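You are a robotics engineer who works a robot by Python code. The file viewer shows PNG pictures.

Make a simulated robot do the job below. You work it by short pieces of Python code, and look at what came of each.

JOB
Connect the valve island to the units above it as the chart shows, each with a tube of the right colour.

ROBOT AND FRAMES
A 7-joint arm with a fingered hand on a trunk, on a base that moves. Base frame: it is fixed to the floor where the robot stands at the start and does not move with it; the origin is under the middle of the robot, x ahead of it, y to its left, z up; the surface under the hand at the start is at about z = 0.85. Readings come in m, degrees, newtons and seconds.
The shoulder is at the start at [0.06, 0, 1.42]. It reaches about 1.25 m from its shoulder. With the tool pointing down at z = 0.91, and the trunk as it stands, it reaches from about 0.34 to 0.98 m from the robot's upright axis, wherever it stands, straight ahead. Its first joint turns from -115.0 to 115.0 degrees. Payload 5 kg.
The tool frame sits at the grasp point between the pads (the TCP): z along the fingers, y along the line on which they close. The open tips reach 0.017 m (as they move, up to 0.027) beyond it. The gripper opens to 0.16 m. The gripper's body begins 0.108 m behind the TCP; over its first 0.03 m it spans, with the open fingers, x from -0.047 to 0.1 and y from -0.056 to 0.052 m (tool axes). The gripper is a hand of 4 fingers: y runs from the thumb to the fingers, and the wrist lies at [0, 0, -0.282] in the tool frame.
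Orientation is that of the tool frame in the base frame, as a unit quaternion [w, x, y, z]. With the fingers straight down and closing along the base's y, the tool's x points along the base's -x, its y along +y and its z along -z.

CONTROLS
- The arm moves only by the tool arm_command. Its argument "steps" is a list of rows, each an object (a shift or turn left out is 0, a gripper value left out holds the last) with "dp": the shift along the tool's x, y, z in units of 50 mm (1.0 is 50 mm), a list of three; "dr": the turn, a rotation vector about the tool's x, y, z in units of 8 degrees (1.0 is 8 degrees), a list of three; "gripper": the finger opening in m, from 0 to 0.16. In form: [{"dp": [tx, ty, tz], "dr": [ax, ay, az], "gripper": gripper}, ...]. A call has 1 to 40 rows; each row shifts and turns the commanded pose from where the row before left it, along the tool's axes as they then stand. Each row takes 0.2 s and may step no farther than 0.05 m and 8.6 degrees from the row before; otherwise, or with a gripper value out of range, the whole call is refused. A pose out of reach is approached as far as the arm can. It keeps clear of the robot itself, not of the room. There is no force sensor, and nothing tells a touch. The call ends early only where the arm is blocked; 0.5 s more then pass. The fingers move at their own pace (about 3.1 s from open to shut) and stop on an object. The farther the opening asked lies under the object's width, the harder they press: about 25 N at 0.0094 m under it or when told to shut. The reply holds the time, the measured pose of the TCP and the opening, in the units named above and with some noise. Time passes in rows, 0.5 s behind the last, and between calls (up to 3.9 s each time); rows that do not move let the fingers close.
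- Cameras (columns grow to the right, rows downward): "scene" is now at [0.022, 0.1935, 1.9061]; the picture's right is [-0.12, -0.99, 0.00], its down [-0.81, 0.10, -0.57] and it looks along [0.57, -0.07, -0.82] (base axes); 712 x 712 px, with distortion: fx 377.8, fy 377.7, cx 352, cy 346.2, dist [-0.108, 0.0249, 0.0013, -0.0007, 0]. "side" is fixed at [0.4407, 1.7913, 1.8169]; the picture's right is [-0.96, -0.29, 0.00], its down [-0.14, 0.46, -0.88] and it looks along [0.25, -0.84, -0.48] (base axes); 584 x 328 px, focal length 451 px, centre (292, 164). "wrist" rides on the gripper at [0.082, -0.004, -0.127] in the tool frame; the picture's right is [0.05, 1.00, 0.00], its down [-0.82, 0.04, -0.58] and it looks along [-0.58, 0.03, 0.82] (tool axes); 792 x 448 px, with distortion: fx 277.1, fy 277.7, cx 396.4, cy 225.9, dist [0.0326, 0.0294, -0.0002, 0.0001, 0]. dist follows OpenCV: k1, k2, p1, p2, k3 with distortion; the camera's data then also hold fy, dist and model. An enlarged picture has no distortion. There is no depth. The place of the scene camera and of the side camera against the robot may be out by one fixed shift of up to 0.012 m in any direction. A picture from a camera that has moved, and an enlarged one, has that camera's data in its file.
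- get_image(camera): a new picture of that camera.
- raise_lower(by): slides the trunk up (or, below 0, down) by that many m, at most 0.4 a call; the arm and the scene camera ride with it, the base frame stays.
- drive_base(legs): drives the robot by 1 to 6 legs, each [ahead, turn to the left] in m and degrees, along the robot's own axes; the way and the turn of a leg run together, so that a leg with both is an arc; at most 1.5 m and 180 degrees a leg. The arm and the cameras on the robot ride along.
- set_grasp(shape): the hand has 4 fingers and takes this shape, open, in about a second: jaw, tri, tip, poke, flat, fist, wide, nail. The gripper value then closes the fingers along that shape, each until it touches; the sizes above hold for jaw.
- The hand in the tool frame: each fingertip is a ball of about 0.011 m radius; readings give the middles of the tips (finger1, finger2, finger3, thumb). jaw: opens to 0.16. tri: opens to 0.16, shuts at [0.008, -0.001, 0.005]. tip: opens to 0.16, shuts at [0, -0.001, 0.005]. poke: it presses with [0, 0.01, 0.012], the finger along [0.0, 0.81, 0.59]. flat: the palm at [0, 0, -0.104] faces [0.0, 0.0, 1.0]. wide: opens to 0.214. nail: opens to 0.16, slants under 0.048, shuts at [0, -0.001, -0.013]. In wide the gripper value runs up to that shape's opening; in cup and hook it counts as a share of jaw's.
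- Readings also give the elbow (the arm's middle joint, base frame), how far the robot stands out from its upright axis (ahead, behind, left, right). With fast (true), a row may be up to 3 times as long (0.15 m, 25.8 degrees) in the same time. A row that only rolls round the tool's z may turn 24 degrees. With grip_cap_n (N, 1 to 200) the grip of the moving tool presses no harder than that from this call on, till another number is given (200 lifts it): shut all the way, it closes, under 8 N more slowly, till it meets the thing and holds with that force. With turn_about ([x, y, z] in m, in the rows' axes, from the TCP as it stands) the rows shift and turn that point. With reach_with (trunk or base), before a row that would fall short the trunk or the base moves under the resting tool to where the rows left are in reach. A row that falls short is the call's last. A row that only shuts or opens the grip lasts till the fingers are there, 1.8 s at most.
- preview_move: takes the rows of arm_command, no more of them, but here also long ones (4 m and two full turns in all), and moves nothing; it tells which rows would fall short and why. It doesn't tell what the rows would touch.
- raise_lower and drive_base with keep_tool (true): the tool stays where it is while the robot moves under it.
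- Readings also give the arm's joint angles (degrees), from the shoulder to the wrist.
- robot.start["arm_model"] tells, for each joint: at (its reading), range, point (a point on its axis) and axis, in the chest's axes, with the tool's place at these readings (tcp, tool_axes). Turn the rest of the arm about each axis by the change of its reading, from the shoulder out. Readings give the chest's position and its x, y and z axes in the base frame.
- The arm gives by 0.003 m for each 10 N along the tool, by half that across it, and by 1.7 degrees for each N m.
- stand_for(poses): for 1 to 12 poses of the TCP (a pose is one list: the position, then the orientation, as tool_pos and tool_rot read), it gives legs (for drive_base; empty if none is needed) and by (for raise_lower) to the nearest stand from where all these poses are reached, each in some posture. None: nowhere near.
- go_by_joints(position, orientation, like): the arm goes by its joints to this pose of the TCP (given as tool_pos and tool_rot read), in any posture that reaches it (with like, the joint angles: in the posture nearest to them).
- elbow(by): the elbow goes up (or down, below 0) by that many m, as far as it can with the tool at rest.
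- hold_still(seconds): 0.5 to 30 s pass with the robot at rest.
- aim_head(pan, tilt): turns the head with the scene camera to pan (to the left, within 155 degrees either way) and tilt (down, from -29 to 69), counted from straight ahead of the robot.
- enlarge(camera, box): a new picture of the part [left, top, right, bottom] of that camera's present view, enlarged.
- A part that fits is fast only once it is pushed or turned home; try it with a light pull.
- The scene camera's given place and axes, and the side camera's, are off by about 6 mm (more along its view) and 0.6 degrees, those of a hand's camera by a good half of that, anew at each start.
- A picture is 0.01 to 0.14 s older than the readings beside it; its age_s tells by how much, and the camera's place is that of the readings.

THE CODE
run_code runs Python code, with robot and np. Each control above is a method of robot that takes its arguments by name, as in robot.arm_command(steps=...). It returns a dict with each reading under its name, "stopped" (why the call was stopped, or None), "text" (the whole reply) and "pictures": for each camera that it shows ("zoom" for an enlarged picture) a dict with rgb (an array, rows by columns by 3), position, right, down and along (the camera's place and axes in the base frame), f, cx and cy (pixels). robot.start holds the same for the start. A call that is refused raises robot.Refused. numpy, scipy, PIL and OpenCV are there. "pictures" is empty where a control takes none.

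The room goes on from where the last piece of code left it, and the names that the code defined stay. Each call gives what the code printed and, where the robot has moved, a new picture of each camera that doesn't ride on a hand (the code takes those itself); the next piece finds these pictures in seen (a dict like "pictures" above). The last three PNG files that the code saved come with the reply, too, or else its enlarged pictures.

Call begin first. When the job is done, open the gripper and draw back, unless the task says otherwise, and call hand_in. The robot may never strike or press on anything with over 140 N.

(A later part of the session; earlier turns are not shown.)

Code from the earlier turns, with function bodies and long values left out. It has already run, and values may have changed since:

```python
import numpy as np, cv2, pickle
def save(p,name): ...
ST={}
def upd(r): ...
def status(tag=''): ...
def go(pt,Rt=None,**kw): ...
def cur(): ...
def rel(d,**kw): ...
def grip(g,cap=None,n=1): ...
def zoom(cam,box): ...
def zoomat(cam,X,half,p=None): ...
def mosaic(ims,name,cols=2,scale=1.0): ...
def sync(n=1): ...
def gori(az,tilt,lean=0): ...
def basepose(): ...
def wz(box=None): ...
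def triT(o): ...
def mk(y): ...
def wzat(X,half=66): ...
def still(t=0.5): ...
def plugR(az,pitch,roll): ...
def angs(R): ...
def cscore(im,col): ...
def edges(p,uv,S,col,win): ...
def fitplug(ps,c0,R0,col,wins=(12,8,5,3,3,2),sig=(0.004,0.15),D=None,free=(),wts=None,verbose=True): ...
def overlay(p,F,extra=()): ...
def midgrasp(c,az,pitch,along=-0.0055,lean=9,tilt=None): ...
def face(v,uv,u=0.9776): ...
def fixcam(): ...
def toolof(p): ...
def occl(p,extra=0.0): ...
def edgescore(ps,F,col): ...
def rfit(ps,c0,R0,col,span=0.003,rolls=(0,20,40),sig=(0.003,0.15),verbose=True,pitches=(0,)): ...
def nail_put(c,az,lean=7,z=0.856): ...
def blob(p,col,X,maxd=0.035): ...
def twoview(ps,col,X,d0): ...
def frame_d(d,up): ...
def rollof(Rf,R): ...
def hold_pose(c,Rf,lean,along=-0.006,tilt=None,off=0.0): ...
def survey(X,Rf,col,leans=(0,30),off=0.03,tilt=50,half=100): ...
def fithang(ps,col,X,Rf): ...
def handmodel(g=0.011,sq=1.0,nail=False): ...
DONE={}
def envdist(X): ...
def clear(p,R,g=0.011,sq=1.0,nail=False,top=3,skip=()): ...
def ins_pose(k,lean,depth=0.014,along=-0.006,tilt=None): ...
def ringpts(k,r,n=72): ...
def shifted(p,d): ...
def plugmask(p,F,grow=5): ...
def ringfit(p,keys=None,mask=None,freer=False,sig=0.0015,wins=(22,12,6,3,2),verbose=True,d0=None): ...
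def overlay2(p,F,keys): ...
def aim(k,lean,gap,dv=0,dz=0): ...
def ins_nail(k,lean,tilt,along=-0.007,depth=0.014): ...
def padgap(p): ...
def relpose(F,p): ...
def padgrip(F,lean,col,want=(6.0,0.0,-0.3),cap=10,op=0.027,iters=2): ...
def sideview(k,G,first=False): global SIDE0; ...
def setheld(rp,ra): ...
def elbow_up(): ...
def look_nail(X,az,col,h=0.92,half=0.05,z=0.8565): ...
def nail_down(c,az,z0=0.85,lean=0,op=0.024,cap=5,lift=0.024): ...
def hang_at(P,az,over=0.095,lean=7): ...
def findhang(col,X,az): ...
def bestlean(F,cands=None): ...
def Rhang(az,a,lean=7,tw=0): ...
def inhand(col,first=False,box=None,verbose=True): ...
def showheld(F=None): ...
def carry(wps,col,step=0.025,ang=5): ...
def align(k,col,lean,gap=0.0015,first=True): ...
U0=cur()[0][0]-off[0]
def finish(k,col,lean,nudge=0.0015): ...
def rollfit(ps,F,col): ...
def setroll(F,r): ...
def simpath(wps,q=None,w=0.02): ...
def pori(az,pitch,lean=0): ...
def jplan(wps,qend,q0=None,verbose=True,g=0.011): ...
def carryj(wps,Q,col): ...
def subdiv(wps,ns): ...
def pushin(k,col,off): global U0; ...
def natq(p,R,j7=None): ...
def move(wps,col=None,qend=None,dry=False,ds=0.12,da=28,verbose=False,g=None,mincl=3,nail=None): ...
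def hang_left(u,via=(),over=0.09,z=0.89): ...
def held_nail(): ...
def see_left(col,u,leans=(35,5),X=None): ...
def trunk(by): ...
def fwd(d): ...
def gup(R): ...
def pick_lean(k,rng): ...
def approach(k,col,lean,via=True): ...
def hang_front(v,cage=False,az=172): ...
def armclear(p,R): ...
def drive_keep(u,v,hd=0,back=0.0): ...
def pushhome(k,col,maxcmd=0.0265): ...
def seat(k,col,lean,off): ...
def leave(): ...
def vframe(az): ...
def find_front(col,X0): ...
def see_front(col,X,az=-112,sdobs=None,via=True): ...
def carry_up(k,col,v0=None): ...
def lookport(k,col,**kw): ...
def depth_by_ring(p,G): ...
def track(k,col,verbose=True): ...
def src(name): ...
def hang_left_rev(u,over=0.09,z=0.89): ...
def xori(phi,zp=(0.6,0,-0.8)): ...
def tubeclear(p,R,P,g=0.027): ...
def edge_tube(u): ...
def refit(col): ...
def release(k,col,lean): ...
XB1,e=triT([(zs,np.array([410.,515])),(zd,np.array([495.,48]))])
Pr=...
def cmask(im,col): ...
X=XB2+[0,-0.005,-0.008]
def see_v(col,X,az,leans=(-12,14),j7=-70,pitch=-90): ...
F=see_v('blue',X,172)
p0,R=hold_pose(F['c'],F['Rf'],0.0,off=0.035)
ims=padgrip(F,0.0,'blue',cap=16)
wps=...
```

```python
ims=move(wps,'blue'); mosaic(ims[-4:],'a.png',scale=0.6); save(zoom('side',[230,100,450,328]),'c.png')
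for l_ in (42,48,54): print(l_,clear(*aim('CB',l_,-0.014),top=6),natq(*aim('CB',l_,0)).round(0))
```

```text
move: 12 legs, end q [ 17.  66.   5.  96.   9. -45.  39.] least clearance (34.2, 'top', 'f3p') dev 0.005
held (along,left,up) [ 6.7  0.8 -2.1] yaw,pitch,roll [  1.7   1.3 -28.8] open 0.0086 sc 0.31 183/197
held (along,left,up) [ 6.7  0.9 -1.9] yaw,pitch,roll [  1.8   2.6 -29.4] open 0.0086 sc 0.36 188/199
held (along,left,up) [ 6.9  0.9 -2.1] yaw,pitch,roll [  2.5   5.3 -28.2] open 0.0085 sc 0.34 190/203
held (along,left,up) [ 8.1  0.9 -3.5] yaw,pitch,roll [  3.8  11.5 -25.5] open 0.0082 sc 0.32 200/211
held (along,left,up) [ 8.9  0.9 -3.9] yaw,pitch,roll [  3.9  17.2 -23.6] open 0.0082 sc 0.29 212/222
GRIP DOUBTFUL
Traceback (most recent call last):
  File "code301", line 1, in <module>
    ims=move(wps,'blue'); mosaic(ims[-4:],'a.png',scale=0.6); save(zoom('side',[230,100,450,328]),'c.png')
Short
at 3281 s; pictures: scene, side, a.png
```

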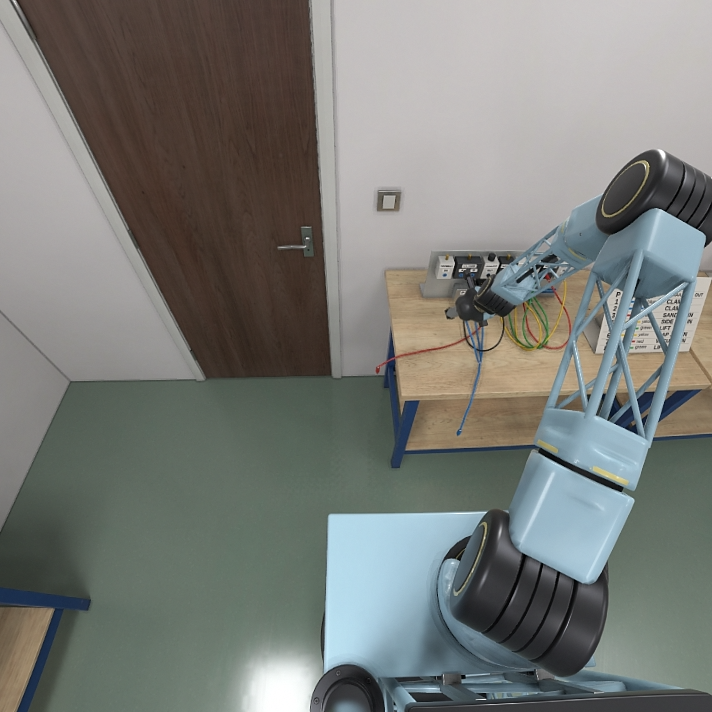

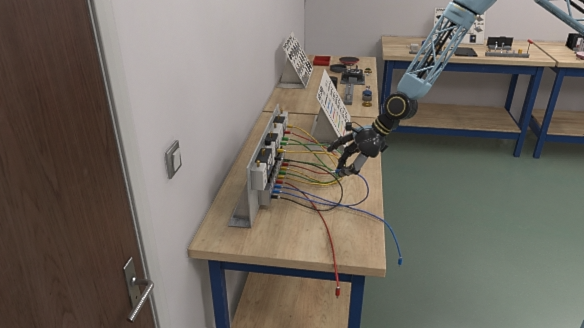

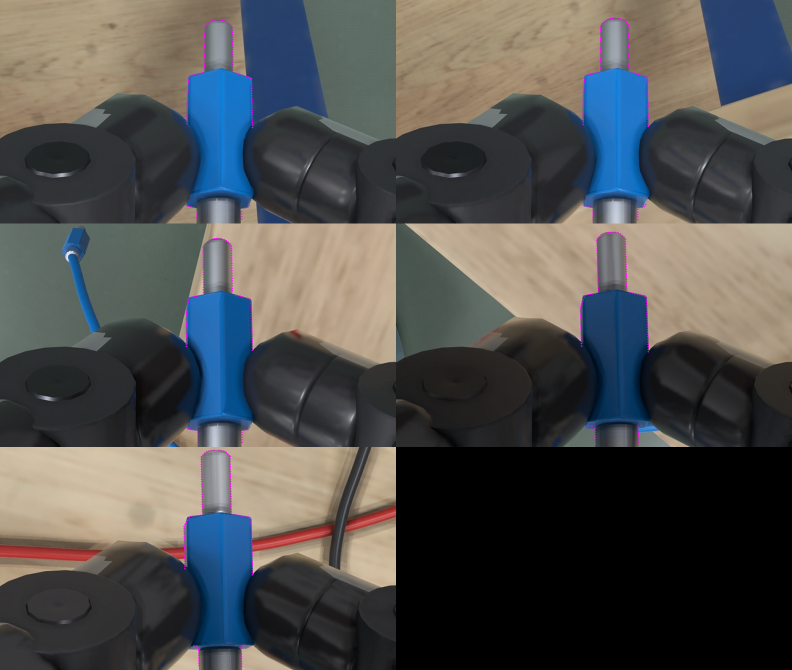

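```python
wps=[([0.76,0.52,1.05],pori(45,-12,10)),([0.80,0.68,0.96],pori(82,-25,5)),([0.81,0.73,0.86],pori(90,-45,5)),([0.81,0.70,0.79],pori(90,-62,5))]
move(wps,None,dry=True,verbose=True); print(basepose())
```

```text
[0.74 0.47 1.07] [ 41.  64.  34. 100.   1.  -6.  23.] err 0.0000 dev 0.009 1 deg (99,)
[0.76 0.52 1.05] [45. 74. 44. 93. -2.  4.  3.] err 0.0000 dev 0.004 1 deg (99,)
[0.78  0.6   1.005] [31. 76. 36. 80.  4. 20. -7.] err 0.0000 dev 0.005 0 deg (99,)
[0.8  0.68 0.96] [ 16.  81.  27.  61.   5.  39. -13.] err 0.0000 dev 0.005 0 deg (95.2, 'top', 'f3')
[0.81 0.73 0.86] [-3. 90. 11. 44. -1. 43. -2.] err 0.0000 dev 0.011 1 deg (67.4, 'top', 'f3')
[0.81 0.7  0.79] [-11. 101.  -2.  27.  -7.  50.  10.] err 0.0000 dev 0.009 1 deg (61.6, 'top', 'f3p')
move: 6 legs, end q [-11. 101.  -2.  27.  -7.  50.  10.] least clearance (61.7, 'top', 'f3p') dev 0.011
(array([-0.1231,  0.6022,  1.4613]), np.float64(-1.6289068612935682))
at 3281 s; pictures: none, as the robot has not moved
```

```python
move(wps[:2],None); upd(robot.drive_base(legs=[[0.15,0]],keep_tool=True)); sync(); print(ST['r']['opening'])
move(wps[2:],None,ds=0.06); a=wz(); grip(0.03); up=pori(90,-62,5); rel([0,0.045,0.04],step=0.012,soft=True); grip(0.075); rel([0,0.02,0.06],step=0.02); still(1.5)
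mosaic([a,wz()],'a.png',cols=1); save(zoom('side',[230,100,450,328]),'c.png')
```

```text
move: 4 legs, end q [  9.  79.  13.  61.  27.  41. -25.] least clearance (92.1, 'top', 'f3') dev 0.011
0.009
move: 4 legs, end q [-16.  84.  -5.  73.  -5.  22.  14.] least clearance (61.9, 'top', 'f3p') dev 0.003
at 3306 s; pictures: scene, side, a.png, c.png
```

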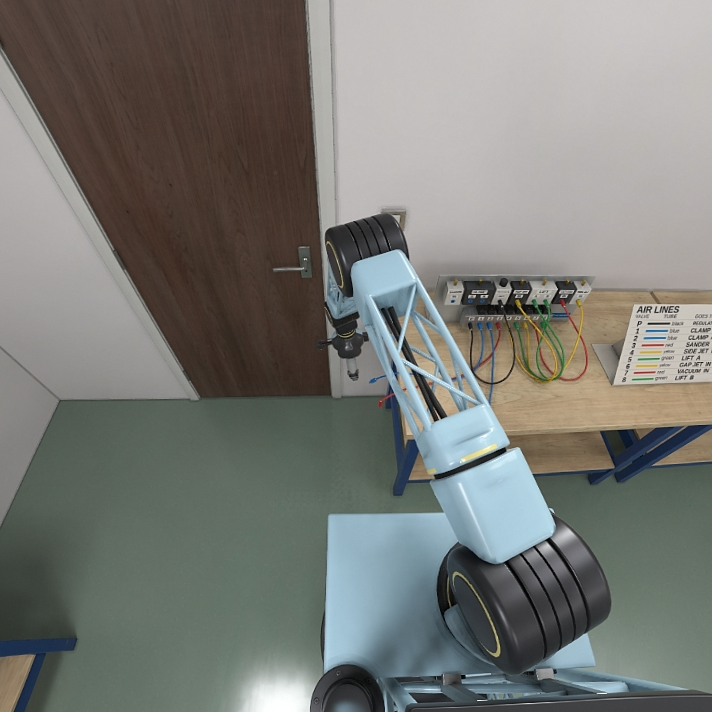

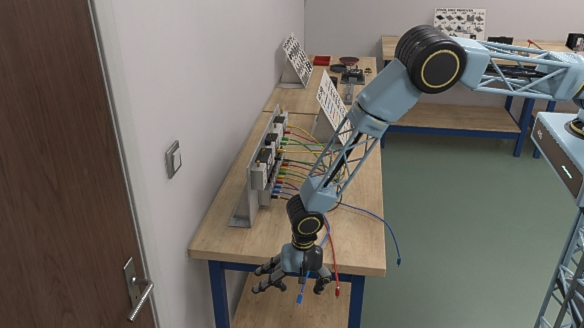

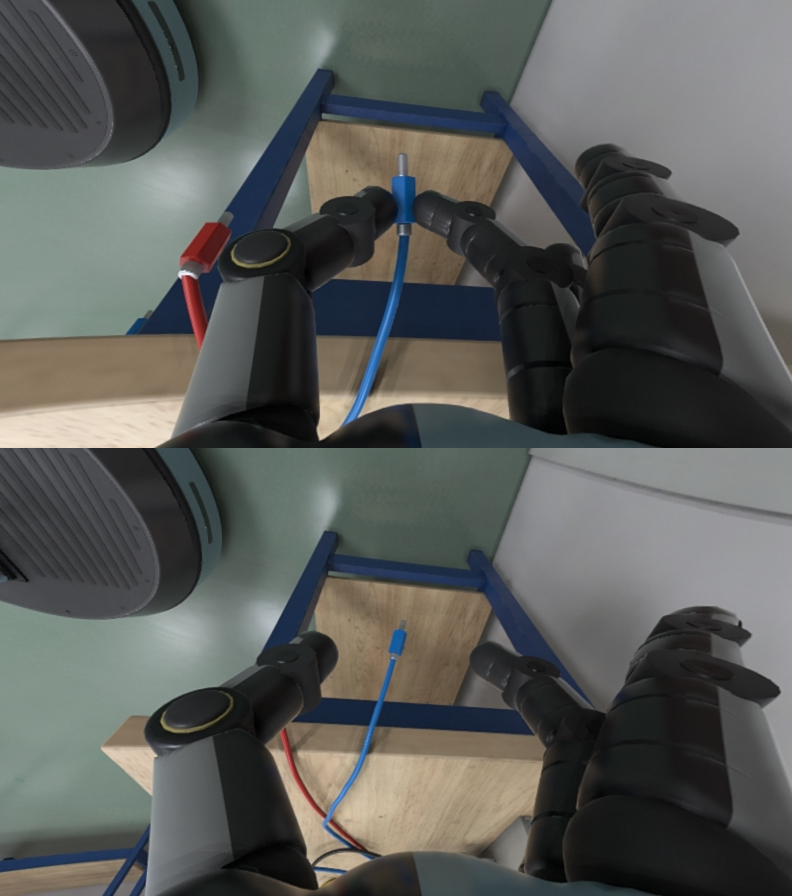

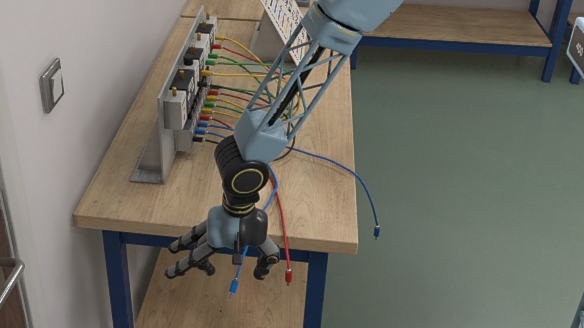

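```python
X=np.array([0.818,0.69,0.78]); w=occl(wzat(X,140),0.002); b=blob(w,'blue',X,0.05); sd=zoomat('side',X,25); bs=blob(sd,'blue',X,0.05); X,e=triT([(w,b[0]),(sd,bs[0])]); print(X,e)
Rf=plugR(75,-50,0); ps=survey(X,Rf,'blue',leans=(0,28)); F=fithang(ps,'blue',X,Rf); r,pk=rollfit(ps,F,'blue')
if pk>3: setroll(F,r)
mosaic([overlay(p,F) for p in ps],'a.png',cols=1); l,cl=bestlean(F); p,R=hold_pose(F['c'],F['Rf'],l); print(tubeclear(p,R,Pr))
```

```text
[0.8208 0.6954 0.7723] [0.0026, 0.0026]
twoview c [0.8196 0.6888 0.7633] [0.0001, 0.0001] d [ 0.2095  0.5088 -0.835 ]
hang c [0.8205 0.686  0.7619] az,pitch [ 68.2 -55.6] roll -2.5 n 350 318 [(-2, 0.36), (4, 0.31), (-2, 0.36), (-2, 0.36)]
roll by inner edges -11.0 (outline -2) peak/median 6.9
lean (41.0, 0, (31.5, 'top', 'palm'))
(np.float64(13.6), 'thp')
at 3309 s; pictures: scene, side, a.png
```

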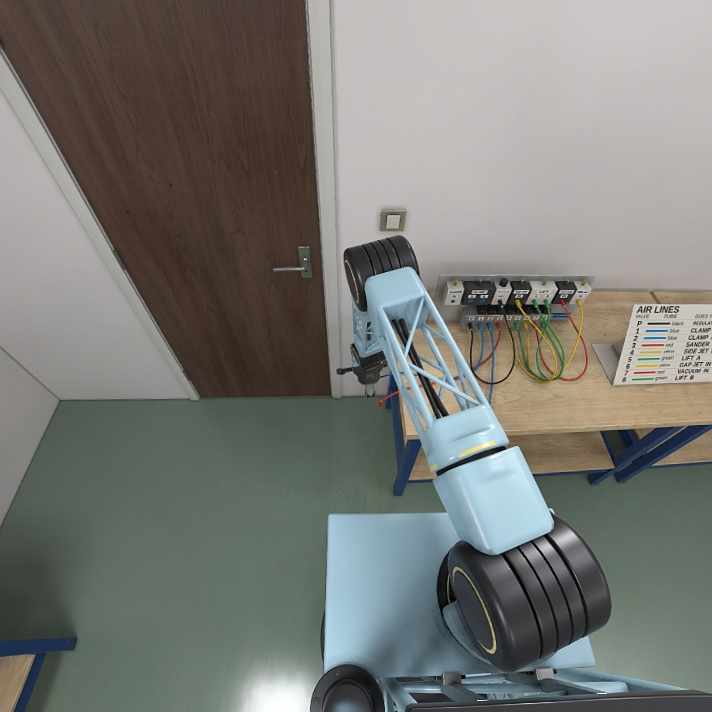

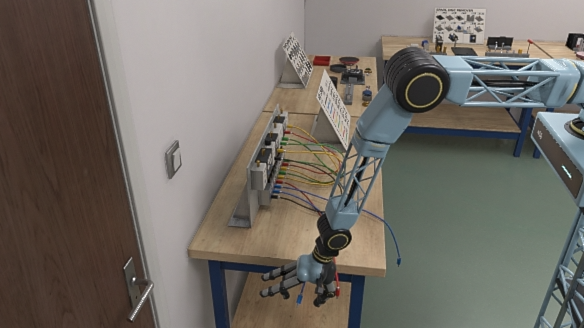

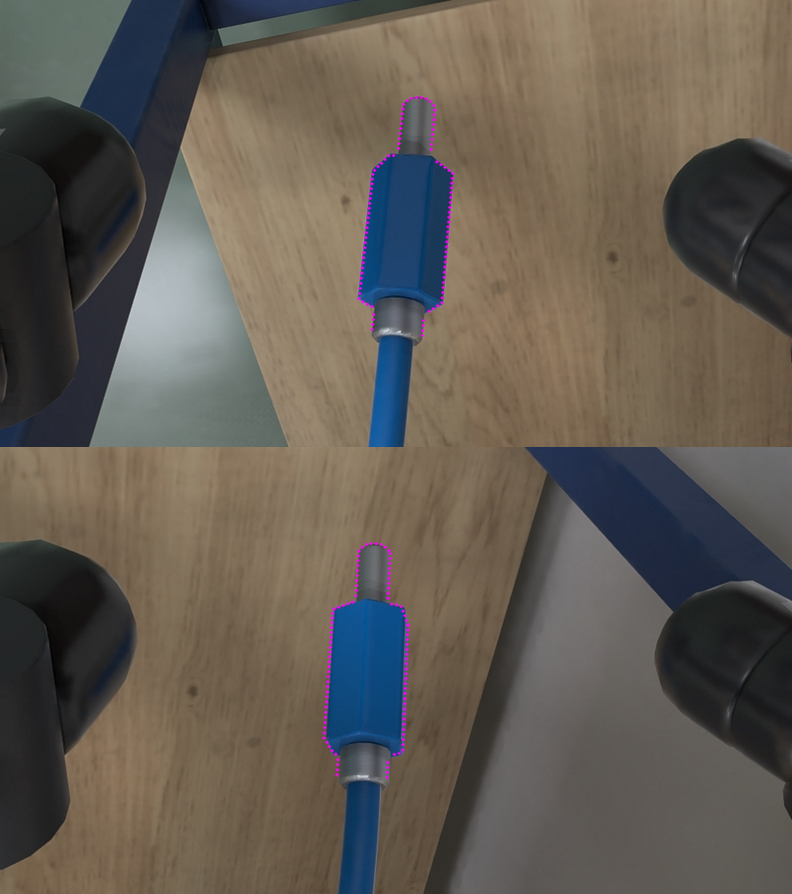

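```python
setroll(F,-1.0); l=31.0; p,R=hold_pose(F['c'],F['Rf'],l); print(clear(p,R,0.027,0,top=2),tubeclear(p,R,Pr))
ims=padgrip(F,l,'blue',cap=18); mosaic(ims,'b.png',scale=0.6)
wps=[([0.84,0.72,0.88],pori(70,-25,28)),([0.85,0.63,1.04],pori(45,0,32)),([0.83,0.46,1.08],pori(18,5,36)),([0.83,0.33,1.06],pori(0,2,40))]
ims=move(wps,'blue'); mosaic(ims[-4:],'a.png',scale=0.6); save(zoom('side',[230,100,450,328]),'c.png')
for l_ in (42,48,54): print(l_,clear(*aim('CB',l_,-0.014),top=6),natq(*aim('CB',l_,0)).round(0))
```

```text
[(40.4, 'top', 'palm'), (98.9, 'apron', 'thp')] (np.float64(14.7), 'thp')
open pinch: plug at [ 4.6 -1.9  3.1] [ 0.1 -1.6 28.8] two-view [ 5.3 -2.7  0.7] score 0.29
open pinch: plug at [ 5.7  0.5 -0. ] [ 0.5 -1.5 24.1] two-view [ 6.4  1.6 -1.5] score 0.41
held (along,left,up) [ 5.5 -0.8 -0.9] yaw,pitch,roll [ 2.8 -0.9 29.5] open 0.0102 sc 0.35 180/188
move: 8 legs, end q [ 19.  64.   3. 113.   6. -63.  42.] least clearance (43.9, 'top', 'palm') dev 0.008
held (along,left,up) [ 5.7 -0.7 -1.2] yaw,pitch,roll [  2.6   0.5 -29.4] open 0.0102 sc 0.32 178/187
held (along,left,up) [ 5.8 -0.8 -1. ] yaw,pitch,roll [  2.5   2.3 -29.5] open 0.0102 sc 0.25 130/161
held (along,left,up) [ 5.9 -1.  -1.2] yaw,pitch,roll [ 2.7  3.8 29.4] open 0.0105 sc 0.23 164/192
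held (along,left,up) [ 5.7 -0.9 -0.4] yaw,pitch,roll [ 2.5  3.4 29.1] open 0.0105 sc 0.25 145/176
42 [(2.1, 'units', 'thn'), (6.7, 'knob', 'f1'), (12.4, 'brass', 'f1'), (31.9, 'plugREG', 'f2n'), (36.5, 'sol', 'thn'), (40.4, 'plate', 'f1')] [ 14.  71.   1.  92.  18. -48.  36.]
48 [(2.6, 'units', 'thn'), (9.6, 'knob', 'f1'), (13.6, 'brass', 'f1'), (33.0, 'plugREG', 'f2n'), (34.5, 'sol', 'thn'), (41.0, 'plate', 'f1')] [ 13.  73.   2.  92.  21. -53.  29.]
54 [(3.3, 'units', 'thn'), (15.2, 'brass', 'f1'), (15.9, 'knob', 'f1'), (32.9, 'sol', 'thn'), (34.3, 'plugREG', 'f2n'), (41.9, 'plate', 'f1')] [ 12.  74.   2.  91.  24. -57.  23.]
at 3330 s; pictures: scene, side, b.png, a.png, c.png
```

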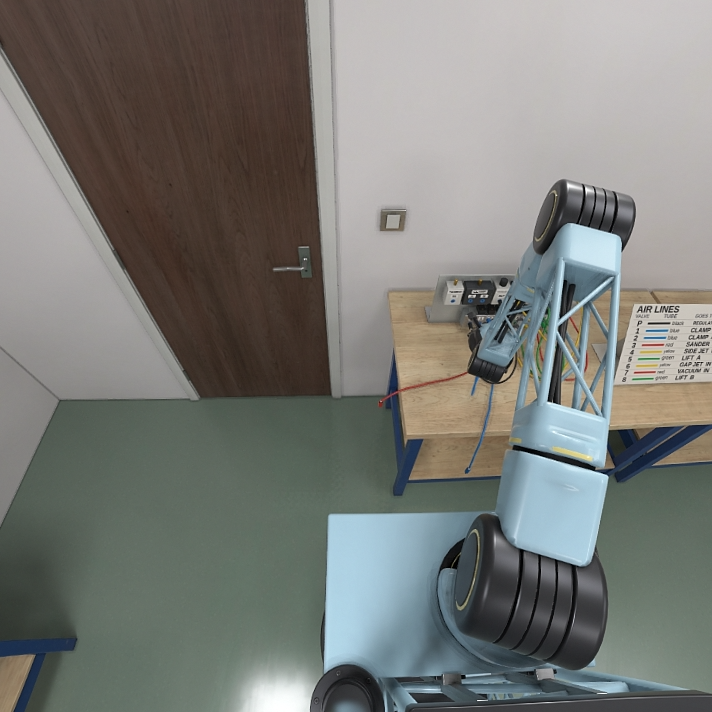

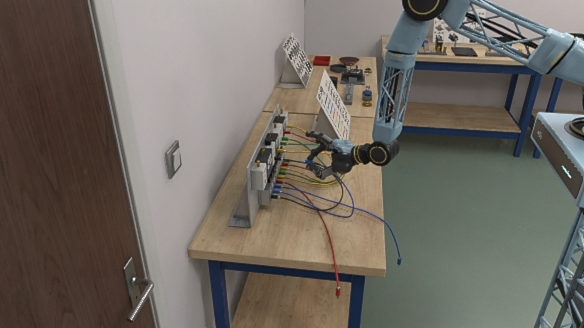

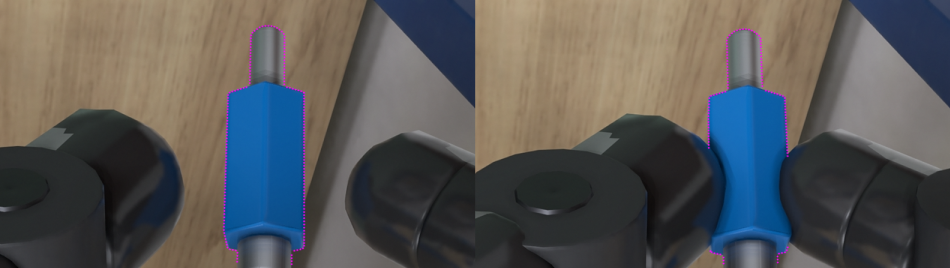

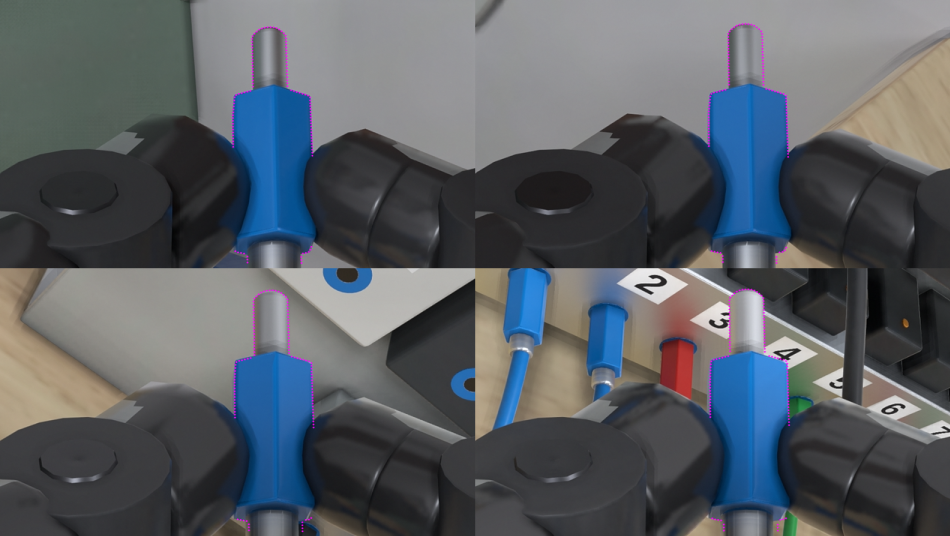

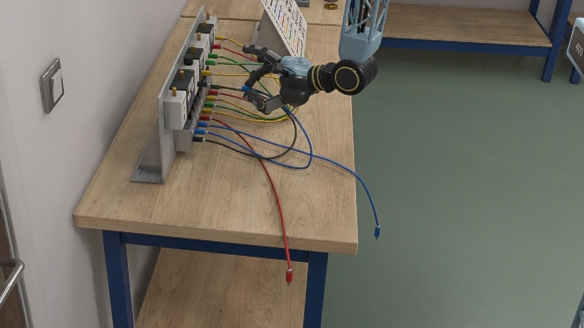

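```python
lean=57; print(clear(*aim('CB',lean,-0.014),top=6)); off=approach('CB','blue',lean,via=False); print(off)
```

```text
[(3.6, 'units', 'thn'), (16.0, 'brass', 'f1'), (19.8, 'knob', 'f1'), (32.2, 'sol', 'thn'), (35.1, 'plugREG', 'f2n'), (42.3, 'plate', 'f1')]
held (along,left,up) [ 5.2 -0.5  0.6] yaw,pitch,roll [  1.5   0.9 -26.1] open 0.0105 sc 0.30 170/190
spare [0.03, 0.0956, 0.0041] [-0.03, 0.0946, 0.004] [(2.9, 'units', 'f2n'), (15.2, 'brass', 'f1'), (18.8, 'knob', 'f1'), (31.7, 'sol', 'thn')]
held (along,left,up) [ 5.6 -0.4 -0.6] yaw,pitch,roll [  0.9   1.4 -25. ] open 0.0105 sc 0.30 149/161
rings ['P', '1', 'CA', 'CB', 'REG'] shift mm [-0.42  1.15  0.25] n 206 inl 188 rms 0.52 
rings ['CB', 'REG'] shift mm [-0.03  0.8   0.04] n 97 inl 88 rms 0.48 
tip - port (u,v,z) mm [-6.11 -1.76 -0.96] az,pitch [-0.  1.] t 3336.2
held (along,left,up) [ 5.3 -0.4  0.3] yaw,pitch,roll [  1.   -0.2 -27.2] open 0.0105 sc 0.28 154/170
rings ['P', '1', 'CA', 'CB', 'REG'] shift mm [0.07 0.16 0.58] n 186 inl 176 rms 0.55 
rings ['CB', 'REG'] shift mm [ 0.68 -0.57  0.16] n 84 inl 79 rms 0.41 
tip - port (u,v,z) mm [-3.84 -0.61  0.32] az,pitch [-1.4 -0.1] t 3337.5
held (along,left,up) [ 5.4 -0.3 -0.1] yaw,pitch,roll [  0.8   0.6 -25.2] open 0.0105 sc 0.28 152/170
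rings ['P', 'CA', 'CB', 'REG'] shift mm [-0.36 -0.73 -0.38] n 172 inl 157 rms 0.55 
rings ['CB', 'REG'] shift mm [ 0.14 -1.33 -0.81] n 81 inl 70 rms 0.35 
tip - port (u,v,z) mm [-1.87  0.52 -0.83] az,pitch [-0.8  0.6] t 3338.5
held (along,left,up) [ 5.6 -0.4 -0.4] yaw,pitch,roll [  1.1   0.6 -25.9] open 0.0105 sc 0.28 146/166
rings ['P', 'CA', 'CB', 'REG'] shift mm [-0.3   0.26  0.89] n 166 inl 149 rms 0.57 
rings ['CB', 'REG'] shift mm [ 0.6  -0.86  0.2 ] n 75 inl 71 rms 0.51 
tip - port (u,v,z) mm [-0.47  0.35  0.66] az,pitch [-0.6  0.3] t 3339.6
held (along,left,up) [ 5.4 -0.4 -0. ] yaw,pitch,roll [  1.    0.4 -27. ] open 0.0105 sc 0.29 153/167
rings ['P', '1', 'CA', 'CB', 'REG'] shift mm [ 0.14 -1.21 -0.61] n 180 inl 164 rms 0.52 
rings ['CB', 'REG'] shift mm [ 0.65 -1.81 -0.99] n 80 inl 74 rms 0.43 
tip - port (u,v,z) mm [-1.93 -0.82  0.27] az,pitch [-0.8  0.3] t 3340.8
 T [0.9412 0.3048 1.0169] z [ 0.808 -0.507 -0.3  ] x [0.588 0.667 0.457] open 0.0105 q [10.2, 75.1, -1.9, 91.0, 21.5, -59.0, 25.1] t 3340.8
rings ['3', '4', 'SAN', 'CA', 'CB', 'REG'] shift mm [-10.2   22.95  12.9 ] n 269 inl 186 rms 0.45 
[-0.0019 -0.0008  0.0003]
at 3341 s; pictures: scene, side, a.png
```

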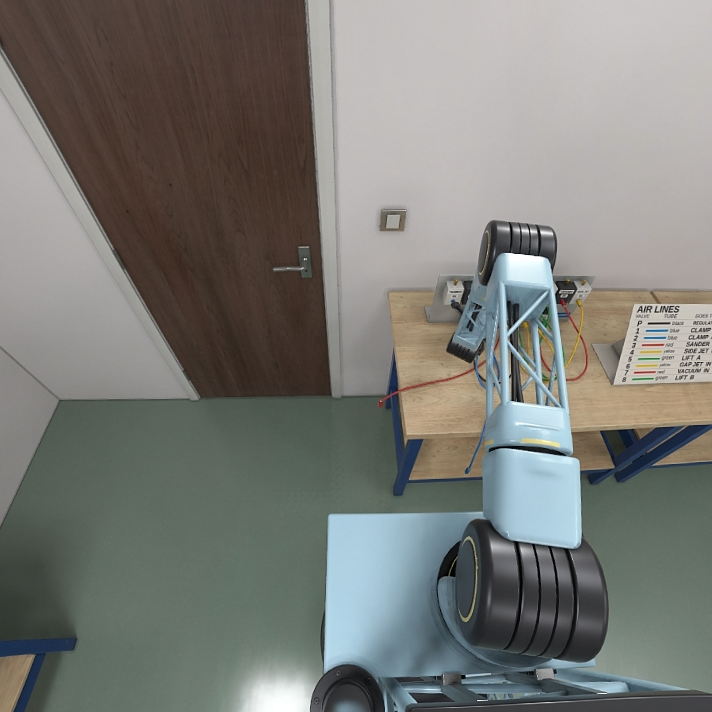

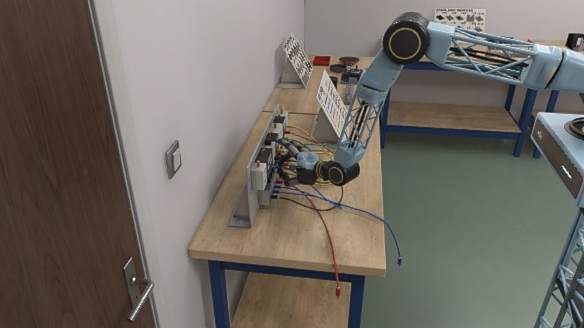

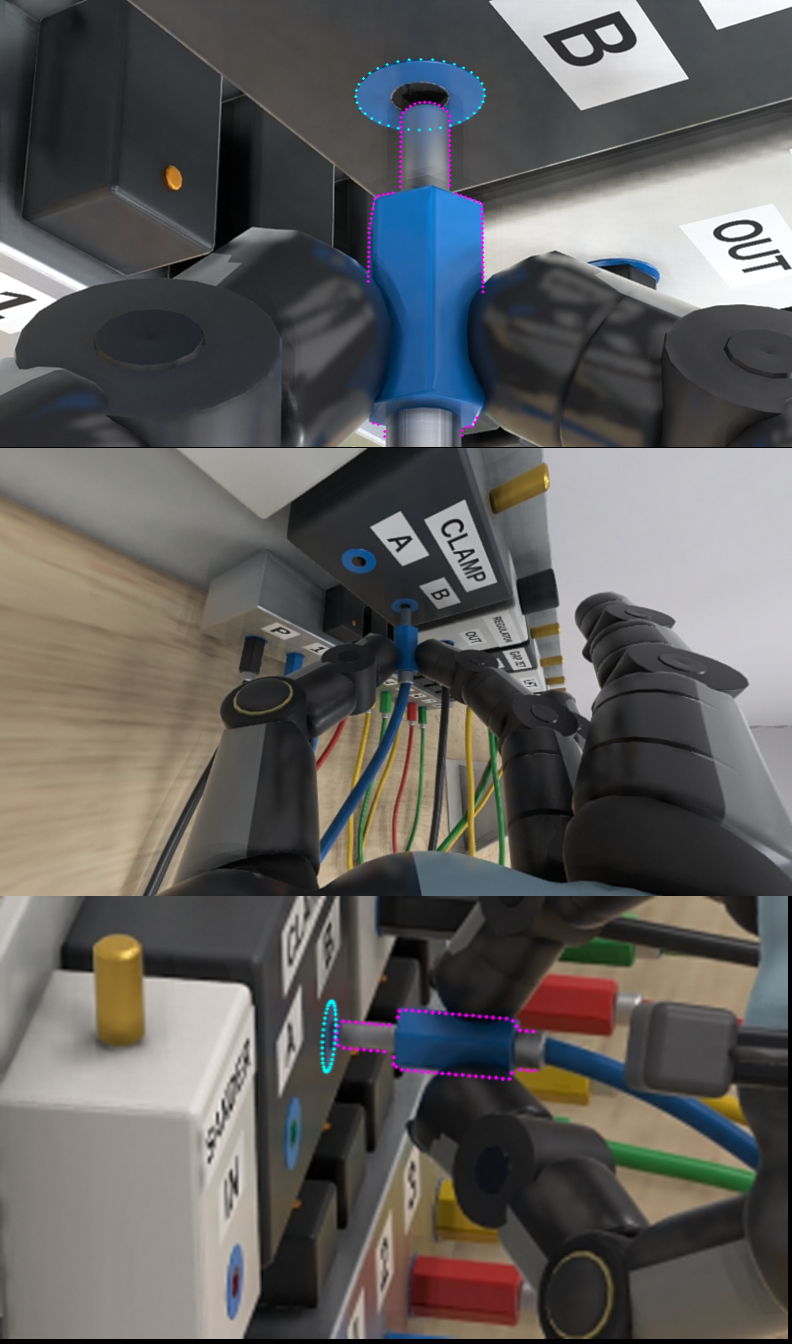

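```python
rel([0,0.0004,-0.0002],step=0.002); still(); seat('CB','blue',lean,np.array([-0.0019,0,0]))
```

```text
depth 2.9 own ring 4.2 (0.26) tip v,z [2.2 1.3] az,pitch [3.3 2.4] slip [-0.1 -0.1 -0.1] cmd 3.0 sc 0.31 open 0.0105
NOT ENTERING
Traceback (most recent call last):
  File "code307", line 1, in <module>
    rel([0,0.0004,-0.0002],step=0.002); still(); seat('CB','blue',lean,np.array([-0.0019,0,0]))
                                                 ~~~~^^^^^^^^^^^^^^^^^^^^^^^^^^^^^^^^^^^^^^^^^^
Short
at 3343 s; pictures: scene, side, a.png
```

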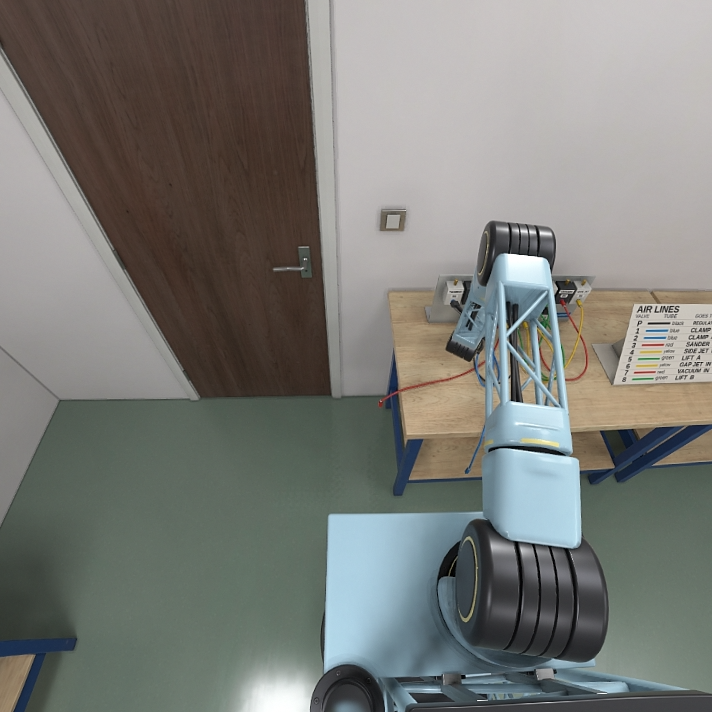

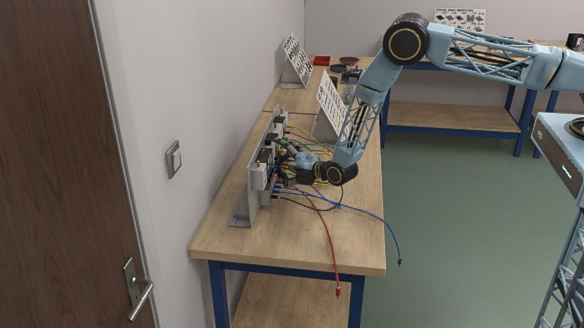

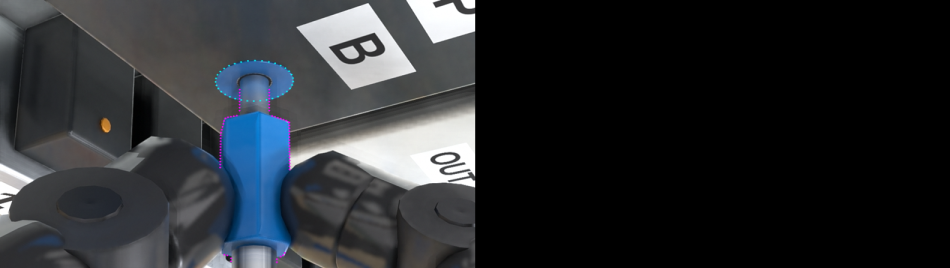

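```python
c_=cur()[0]; go([U0+0.0075,c_[1],c_[2]],None,step=0.002,soft=True); q,G,o,sl=track('CB','blue'); ims=[overlay2(q,G,['CB'])]
assert o[0]>0.004 and np.linalg.norm(sl)<0.003
i2,o=pushhome('CB','blue'); mosaic((ims+i2)[-4:],'b.png',scale=0.6); print(o)
```

```text
depth 6.0 own ring 6.9 (0.27) tip v,z [1.7 1.1] az,pitch [2.4 2. ] slip [-0.4  0.4  0.2] cmd 7.5 sc 0.36 open 0.0106
depth 7.2 own ring 8.5 (0.27) tip v,z [2.5 1.5] az,pitch [4.3 3.2] slip [-0.4 -0.1 -0. ] cmd 10.5 sc 0.36 open 0.0104
depth 8.4 own ring 9.4 (0.28) tip v,z [1.5 1. ] az,pitch [1.4 1.9] slip [-0.7  0.2  0.2] cmd 13.5 sc 0.40 open 0.0104
depth 10.6 own ring 11.5 (0.25) tip v,z [1.6 1.2] az,pitch [1.4 1.7] slip [-0.7  0.1  0.1] cmd 15.5 sc 0.36 open 0.0105
depth 14.5 own ring 15.1 (0.19) tip v,z [0.8 0.8] az,pitch [-0.2  0.3] slip [1.  0.  0.2] cmd 17.5 sc 0.27 open 0.0104
depth 14.1 own ring 14.7 (0.18) tip v,z [0.8 0.6] az,pitch [-0.3 -0. ] slip [-0.1  0.2  0.2] cmd 19.5 sc 0.31 open 0.0104
depth 14.2 own ring 14.7 (0.18) tip v,z [0.6 0.5] az,pitch [-0.2  0.1] slip [-0.2 -0.   0.3] cmd 21.5 sc 0.29 open 0.0104
cmd depth 21.5
[0.0142 0.0006 0.0005]
at 3348 s; pictures: scene, side, b.png
```

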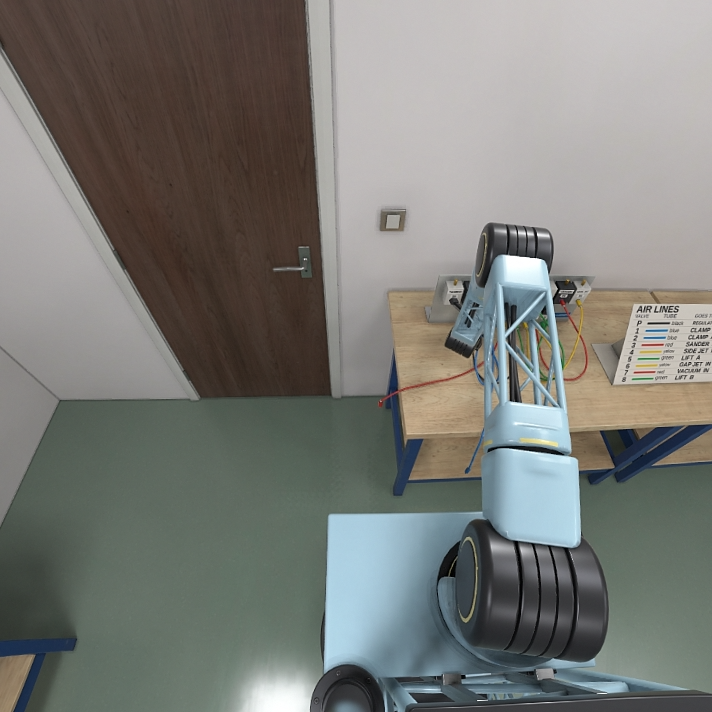

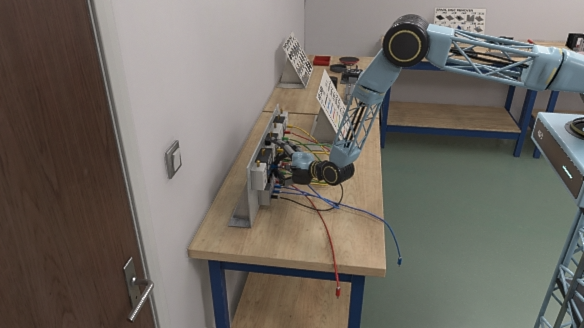

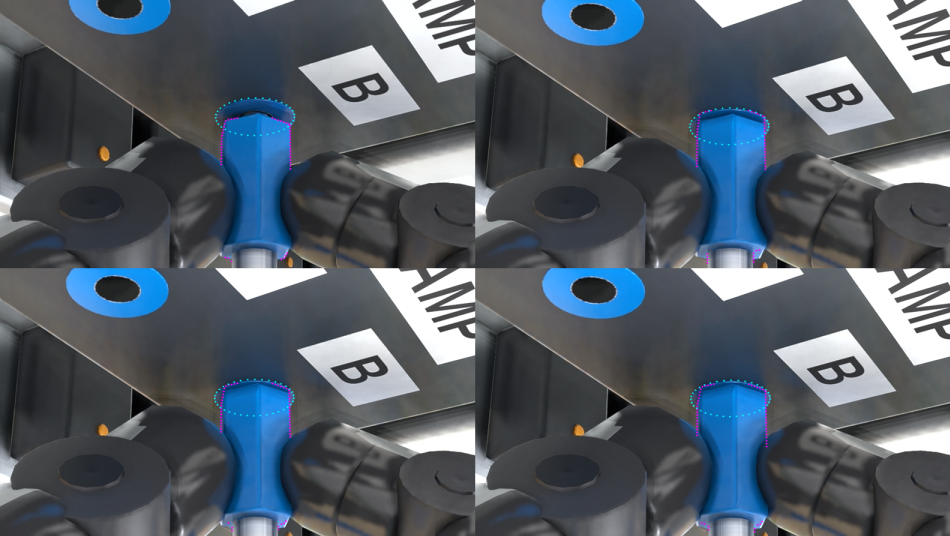

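```python
a,b=finish('CB','blue',lean,nudge=0.0); mosaic([a,b] if b is not None else [a],'a.png',cols=1); print(DONE)
if 'CB' in DONE:
    leave(); move([([0.60,0.50,1.15],gori(0,5,0))]); grip(0.075,n=2); save(zoom('side',[230,100,450,328]),'c.png')
```

```text
depth 14.4 own ring 15.2 (0.19) tip v,z [1.3 0.9] az,pitch [0.3 0.4] slip [ 1.5 -0.  -0. ] cmd 10.3 sc 0.29 open 0.0094
{'8': 'green', '7': 'red', 'VAC': 'red', '6': 'yellow', '5': 'green', 'LB': 'green', '4': 'yellow', 'LA': 'green', 'SIDE': 'yellow', '3': 'red', '2': 'blue', '1': 'blue', 'P': 'black', 'GAP': 'yellow', 'REG': 'black', 'CB': 'blue'}
move: 4 legs, end q [ 14.  45.   1. 119.   8. -16.  64.] least clearance (78.2, 'units', 'thn') dev 0.008
move: 2 legs, end q [  9.  32.  -0. 128.   4.  15.  75.] least clearance (99,) dev 0.003
at 3365 s; pictures: scene, side, a.png, c.png
```

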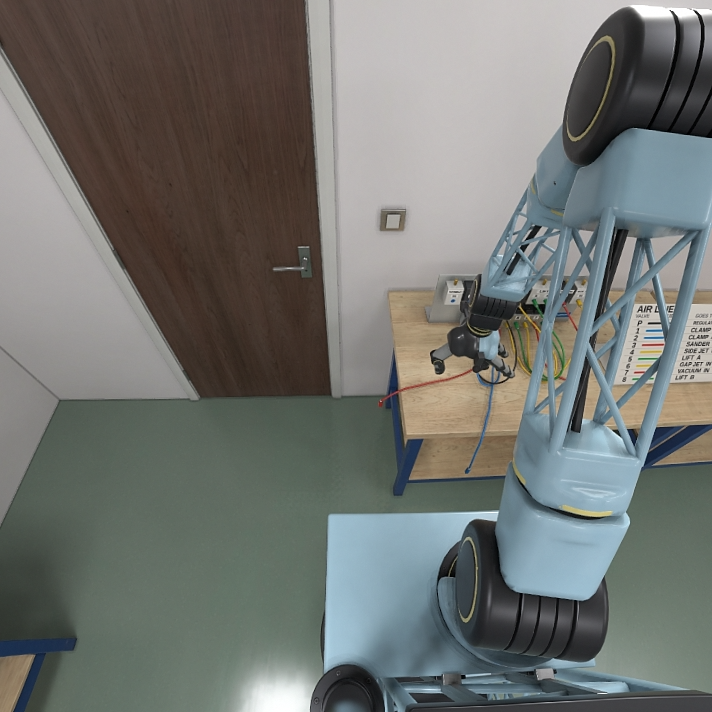

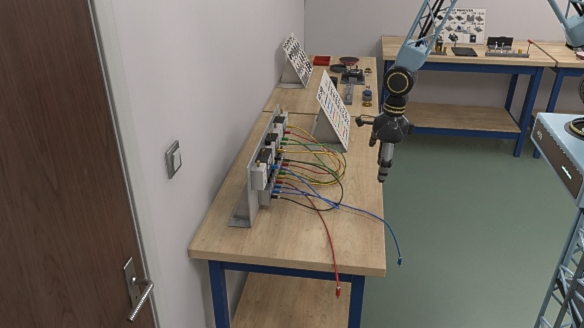

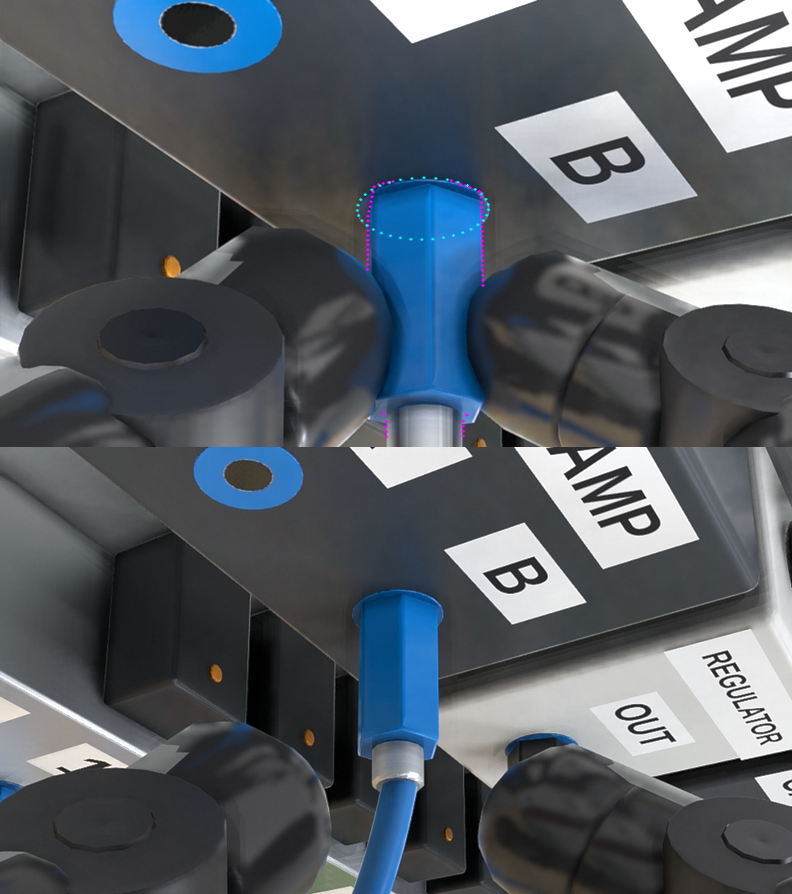

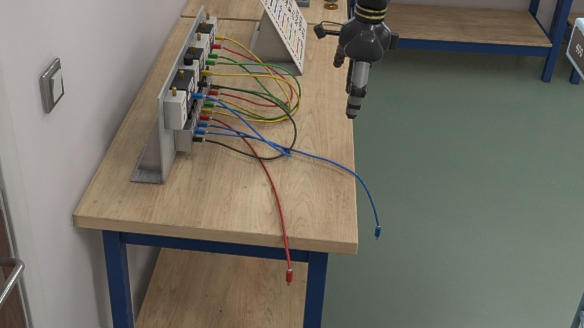

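```python
X=XB1+[0,-0.003,-0.005]; sdo=find_front('blue',X); print(sdo[1],basepose()); print(natq(*hold_pose(X,vframe(-112),0,off=0.09,tilt=50)).round(0))
F,l=see_front('blue',X,sdobs=sdo if sdo[1] is not None else None); print(F['c'],F['roll'],angs(F['R'])); status()
```

```text
None (array([0.0248, 0.5974, 1.45  ]), np.float64(-1.5308301349833509))
[ 68.  94.  14.  86.  26.  32. 110.]
move: 4 legs, end q [ 67.  74.  13. 105.  33.  33. 107.] least clearance (45.1, 'top', 'thn') dev 0.008
first guess (one view) [0.4896 0.3917 0.6984]
twoview c [0.4863 0.3822 0.6988] [0.0006, 0.0006] d [ 0.0132  0.0542 -0.9984]
hang c [0.4874 0.3852 0.6985] az,pitch [-74.  -89.4] roll 29.6 n 386 338 [(-6, 0.26), (30, 0.28), (30, 0.28), (30, 0.28)]
roll by inner edges 29.0 (outline 30) peak/median 24.1
lean 1.0 [(38.0, 'top', 'palm'), (43.0, 'apron', 'thp')]
[0.4874 0.3852 0.6985] 29.0 [-73.986  -89.4262   7.0154]
 T [0.4688 0.3636 0.707 ] z [ 0.374  0.521 -0.767] x [-0.451 -0.621 -0.641] open 0.0746 q [72.8, 96.7, 19.2, 95.5, 43.5, 17.5, 98.7] t 3377.7
at 3378 s; pictures: scene, side, a.png
```

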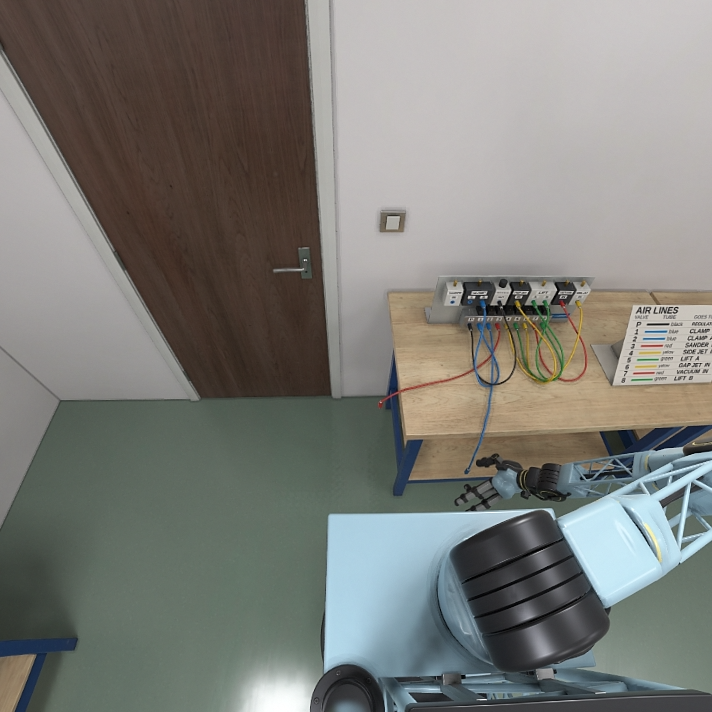

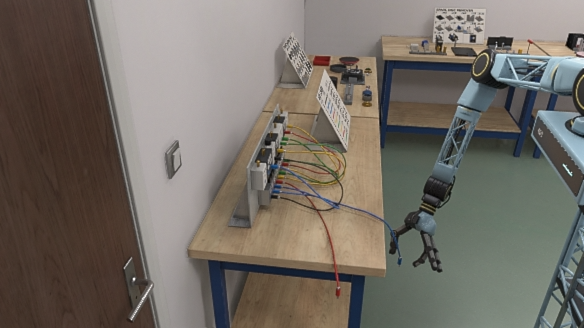

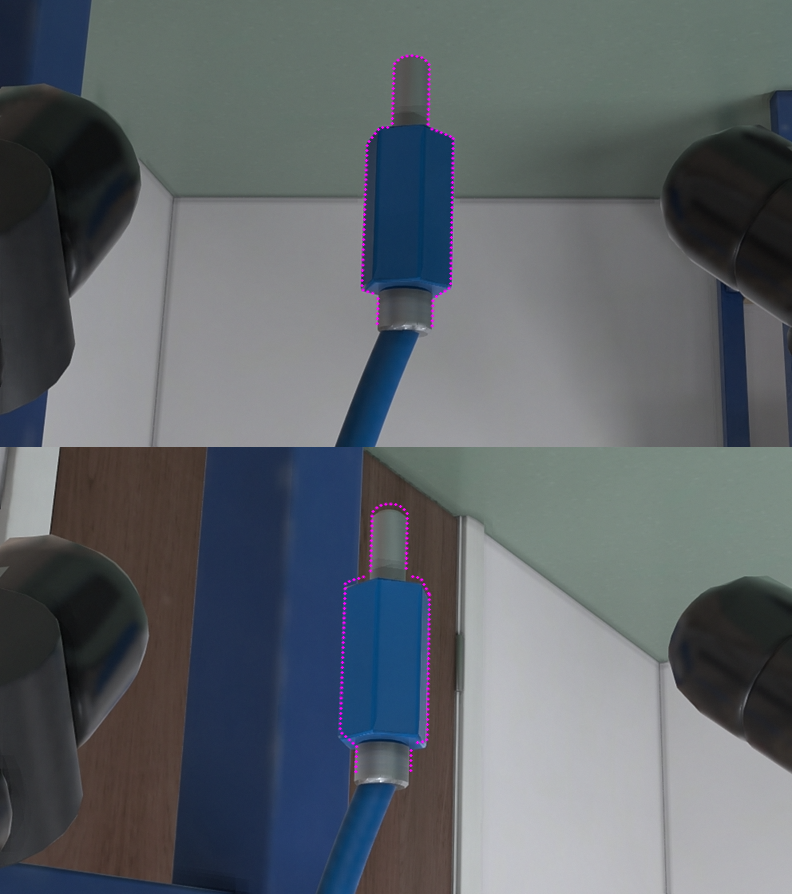

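```python
ims=padgrip(F,l,'blue',cap=15); mosaic(ims,'b.png',scale=0.6)
p=cur()[0]; wps=[([p[0]-0.005,p[1]-0.02,0.84],pori(-120,-55)),([0.53,0.34,0.97],pori(-95,-25)),([0.65,0.35,1.07],pori(-50,-10,15)),([0.79,0.36,1.08],pori(-15,0,35))]
ims=move(wps,'blue'); mosaic(ims,'a.png',scale=0.6); save(zoom('side',[230,100,450,328]),'c.png')
for l_ in (42,48,54): print(l_,clear(*aim('CA',l_,-0.014),top=6),natq(*aim('CA',l_,0)).round(0))
```

```text
open pinch: plug at [ 5.1  0.8 -0.5] [ -0.   -0.5 -28.9] two-view [ 5.7  1.5 -0.9] score 0.36
open pinch: plug at [ 6.3 -0.3 -0. ] [  0.   -0.5 -29.1] two-view [ 7.   1.  -0.6] score 0.35
held (along,left,up) [6.1 1.4 0.6] yaw,pitch,roll [  2.1  -0.  -26.2] open 0.0095 sc 0.30 198/205
move: 8 legs, end q [ 11.  60.   3. 118.  28. -61.  46.] least clearance (7.1, 'top', 'thp') dev 0.005
held (along,left,up) [6.1 1.5 0.8] yaw,pitch,roll [  2.2  -1.2 -26.1] open 0.0095 sc 0.28 186/200
held (along,left,up) [6.3 1.4 0.5] yaw,pitch,roll [  2.3  -0.1 -27.2] open 0.0095 sc 0.28 194/203
held (along,left,up) [ 6.8  1.1 -0.7] yaw,pitch,roll [  3.1   0.8 -29.9] open 0.0095 sc 0.27 180/208
held (along,left,up) [ 6.7  1.1 -0.2] yaw,pitch,roll [ 3.3  0.7 29.9] open 0.0095 sc 0.26 164/186
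42 [(2.3, 'units', 'thn'), (12.3, 'plugCB', 'f2n'), (16.1, 'brass', 'f1'), (34.1, 'plugREG', 'f3'), (34.8, 'knob', 'f1'), (44.0, 'plate', 'f1')] [ 15.  73.   7.  94.  18. -55.  32.]
48 [(2.4, 'units', 'thn'), (14.0, 'plugCB', 'f2n'), (17.5, 'brass', 'f1'), (43.7, 'knob', 'f1'), (43.7, 'plugREG', 'f3'), (44.8, 'plate', 'f1')] [ 10.  74.   2.  93.  21. -57.  31.]
54 [(2.7, 'units', 'thn'), (15.9, 'plugCB', 'f2n'), (19.2, 'brass', 'f1'), (45.7, 'plate', 'f1'), (47.2, 'island', 'thn'), (48.6, 'knob', 'f3')] [ 10.  75.   3.  92.  23. -61.  24.]
at 3396 s; pictures: scene, side, b.png, a.png, c.png
```

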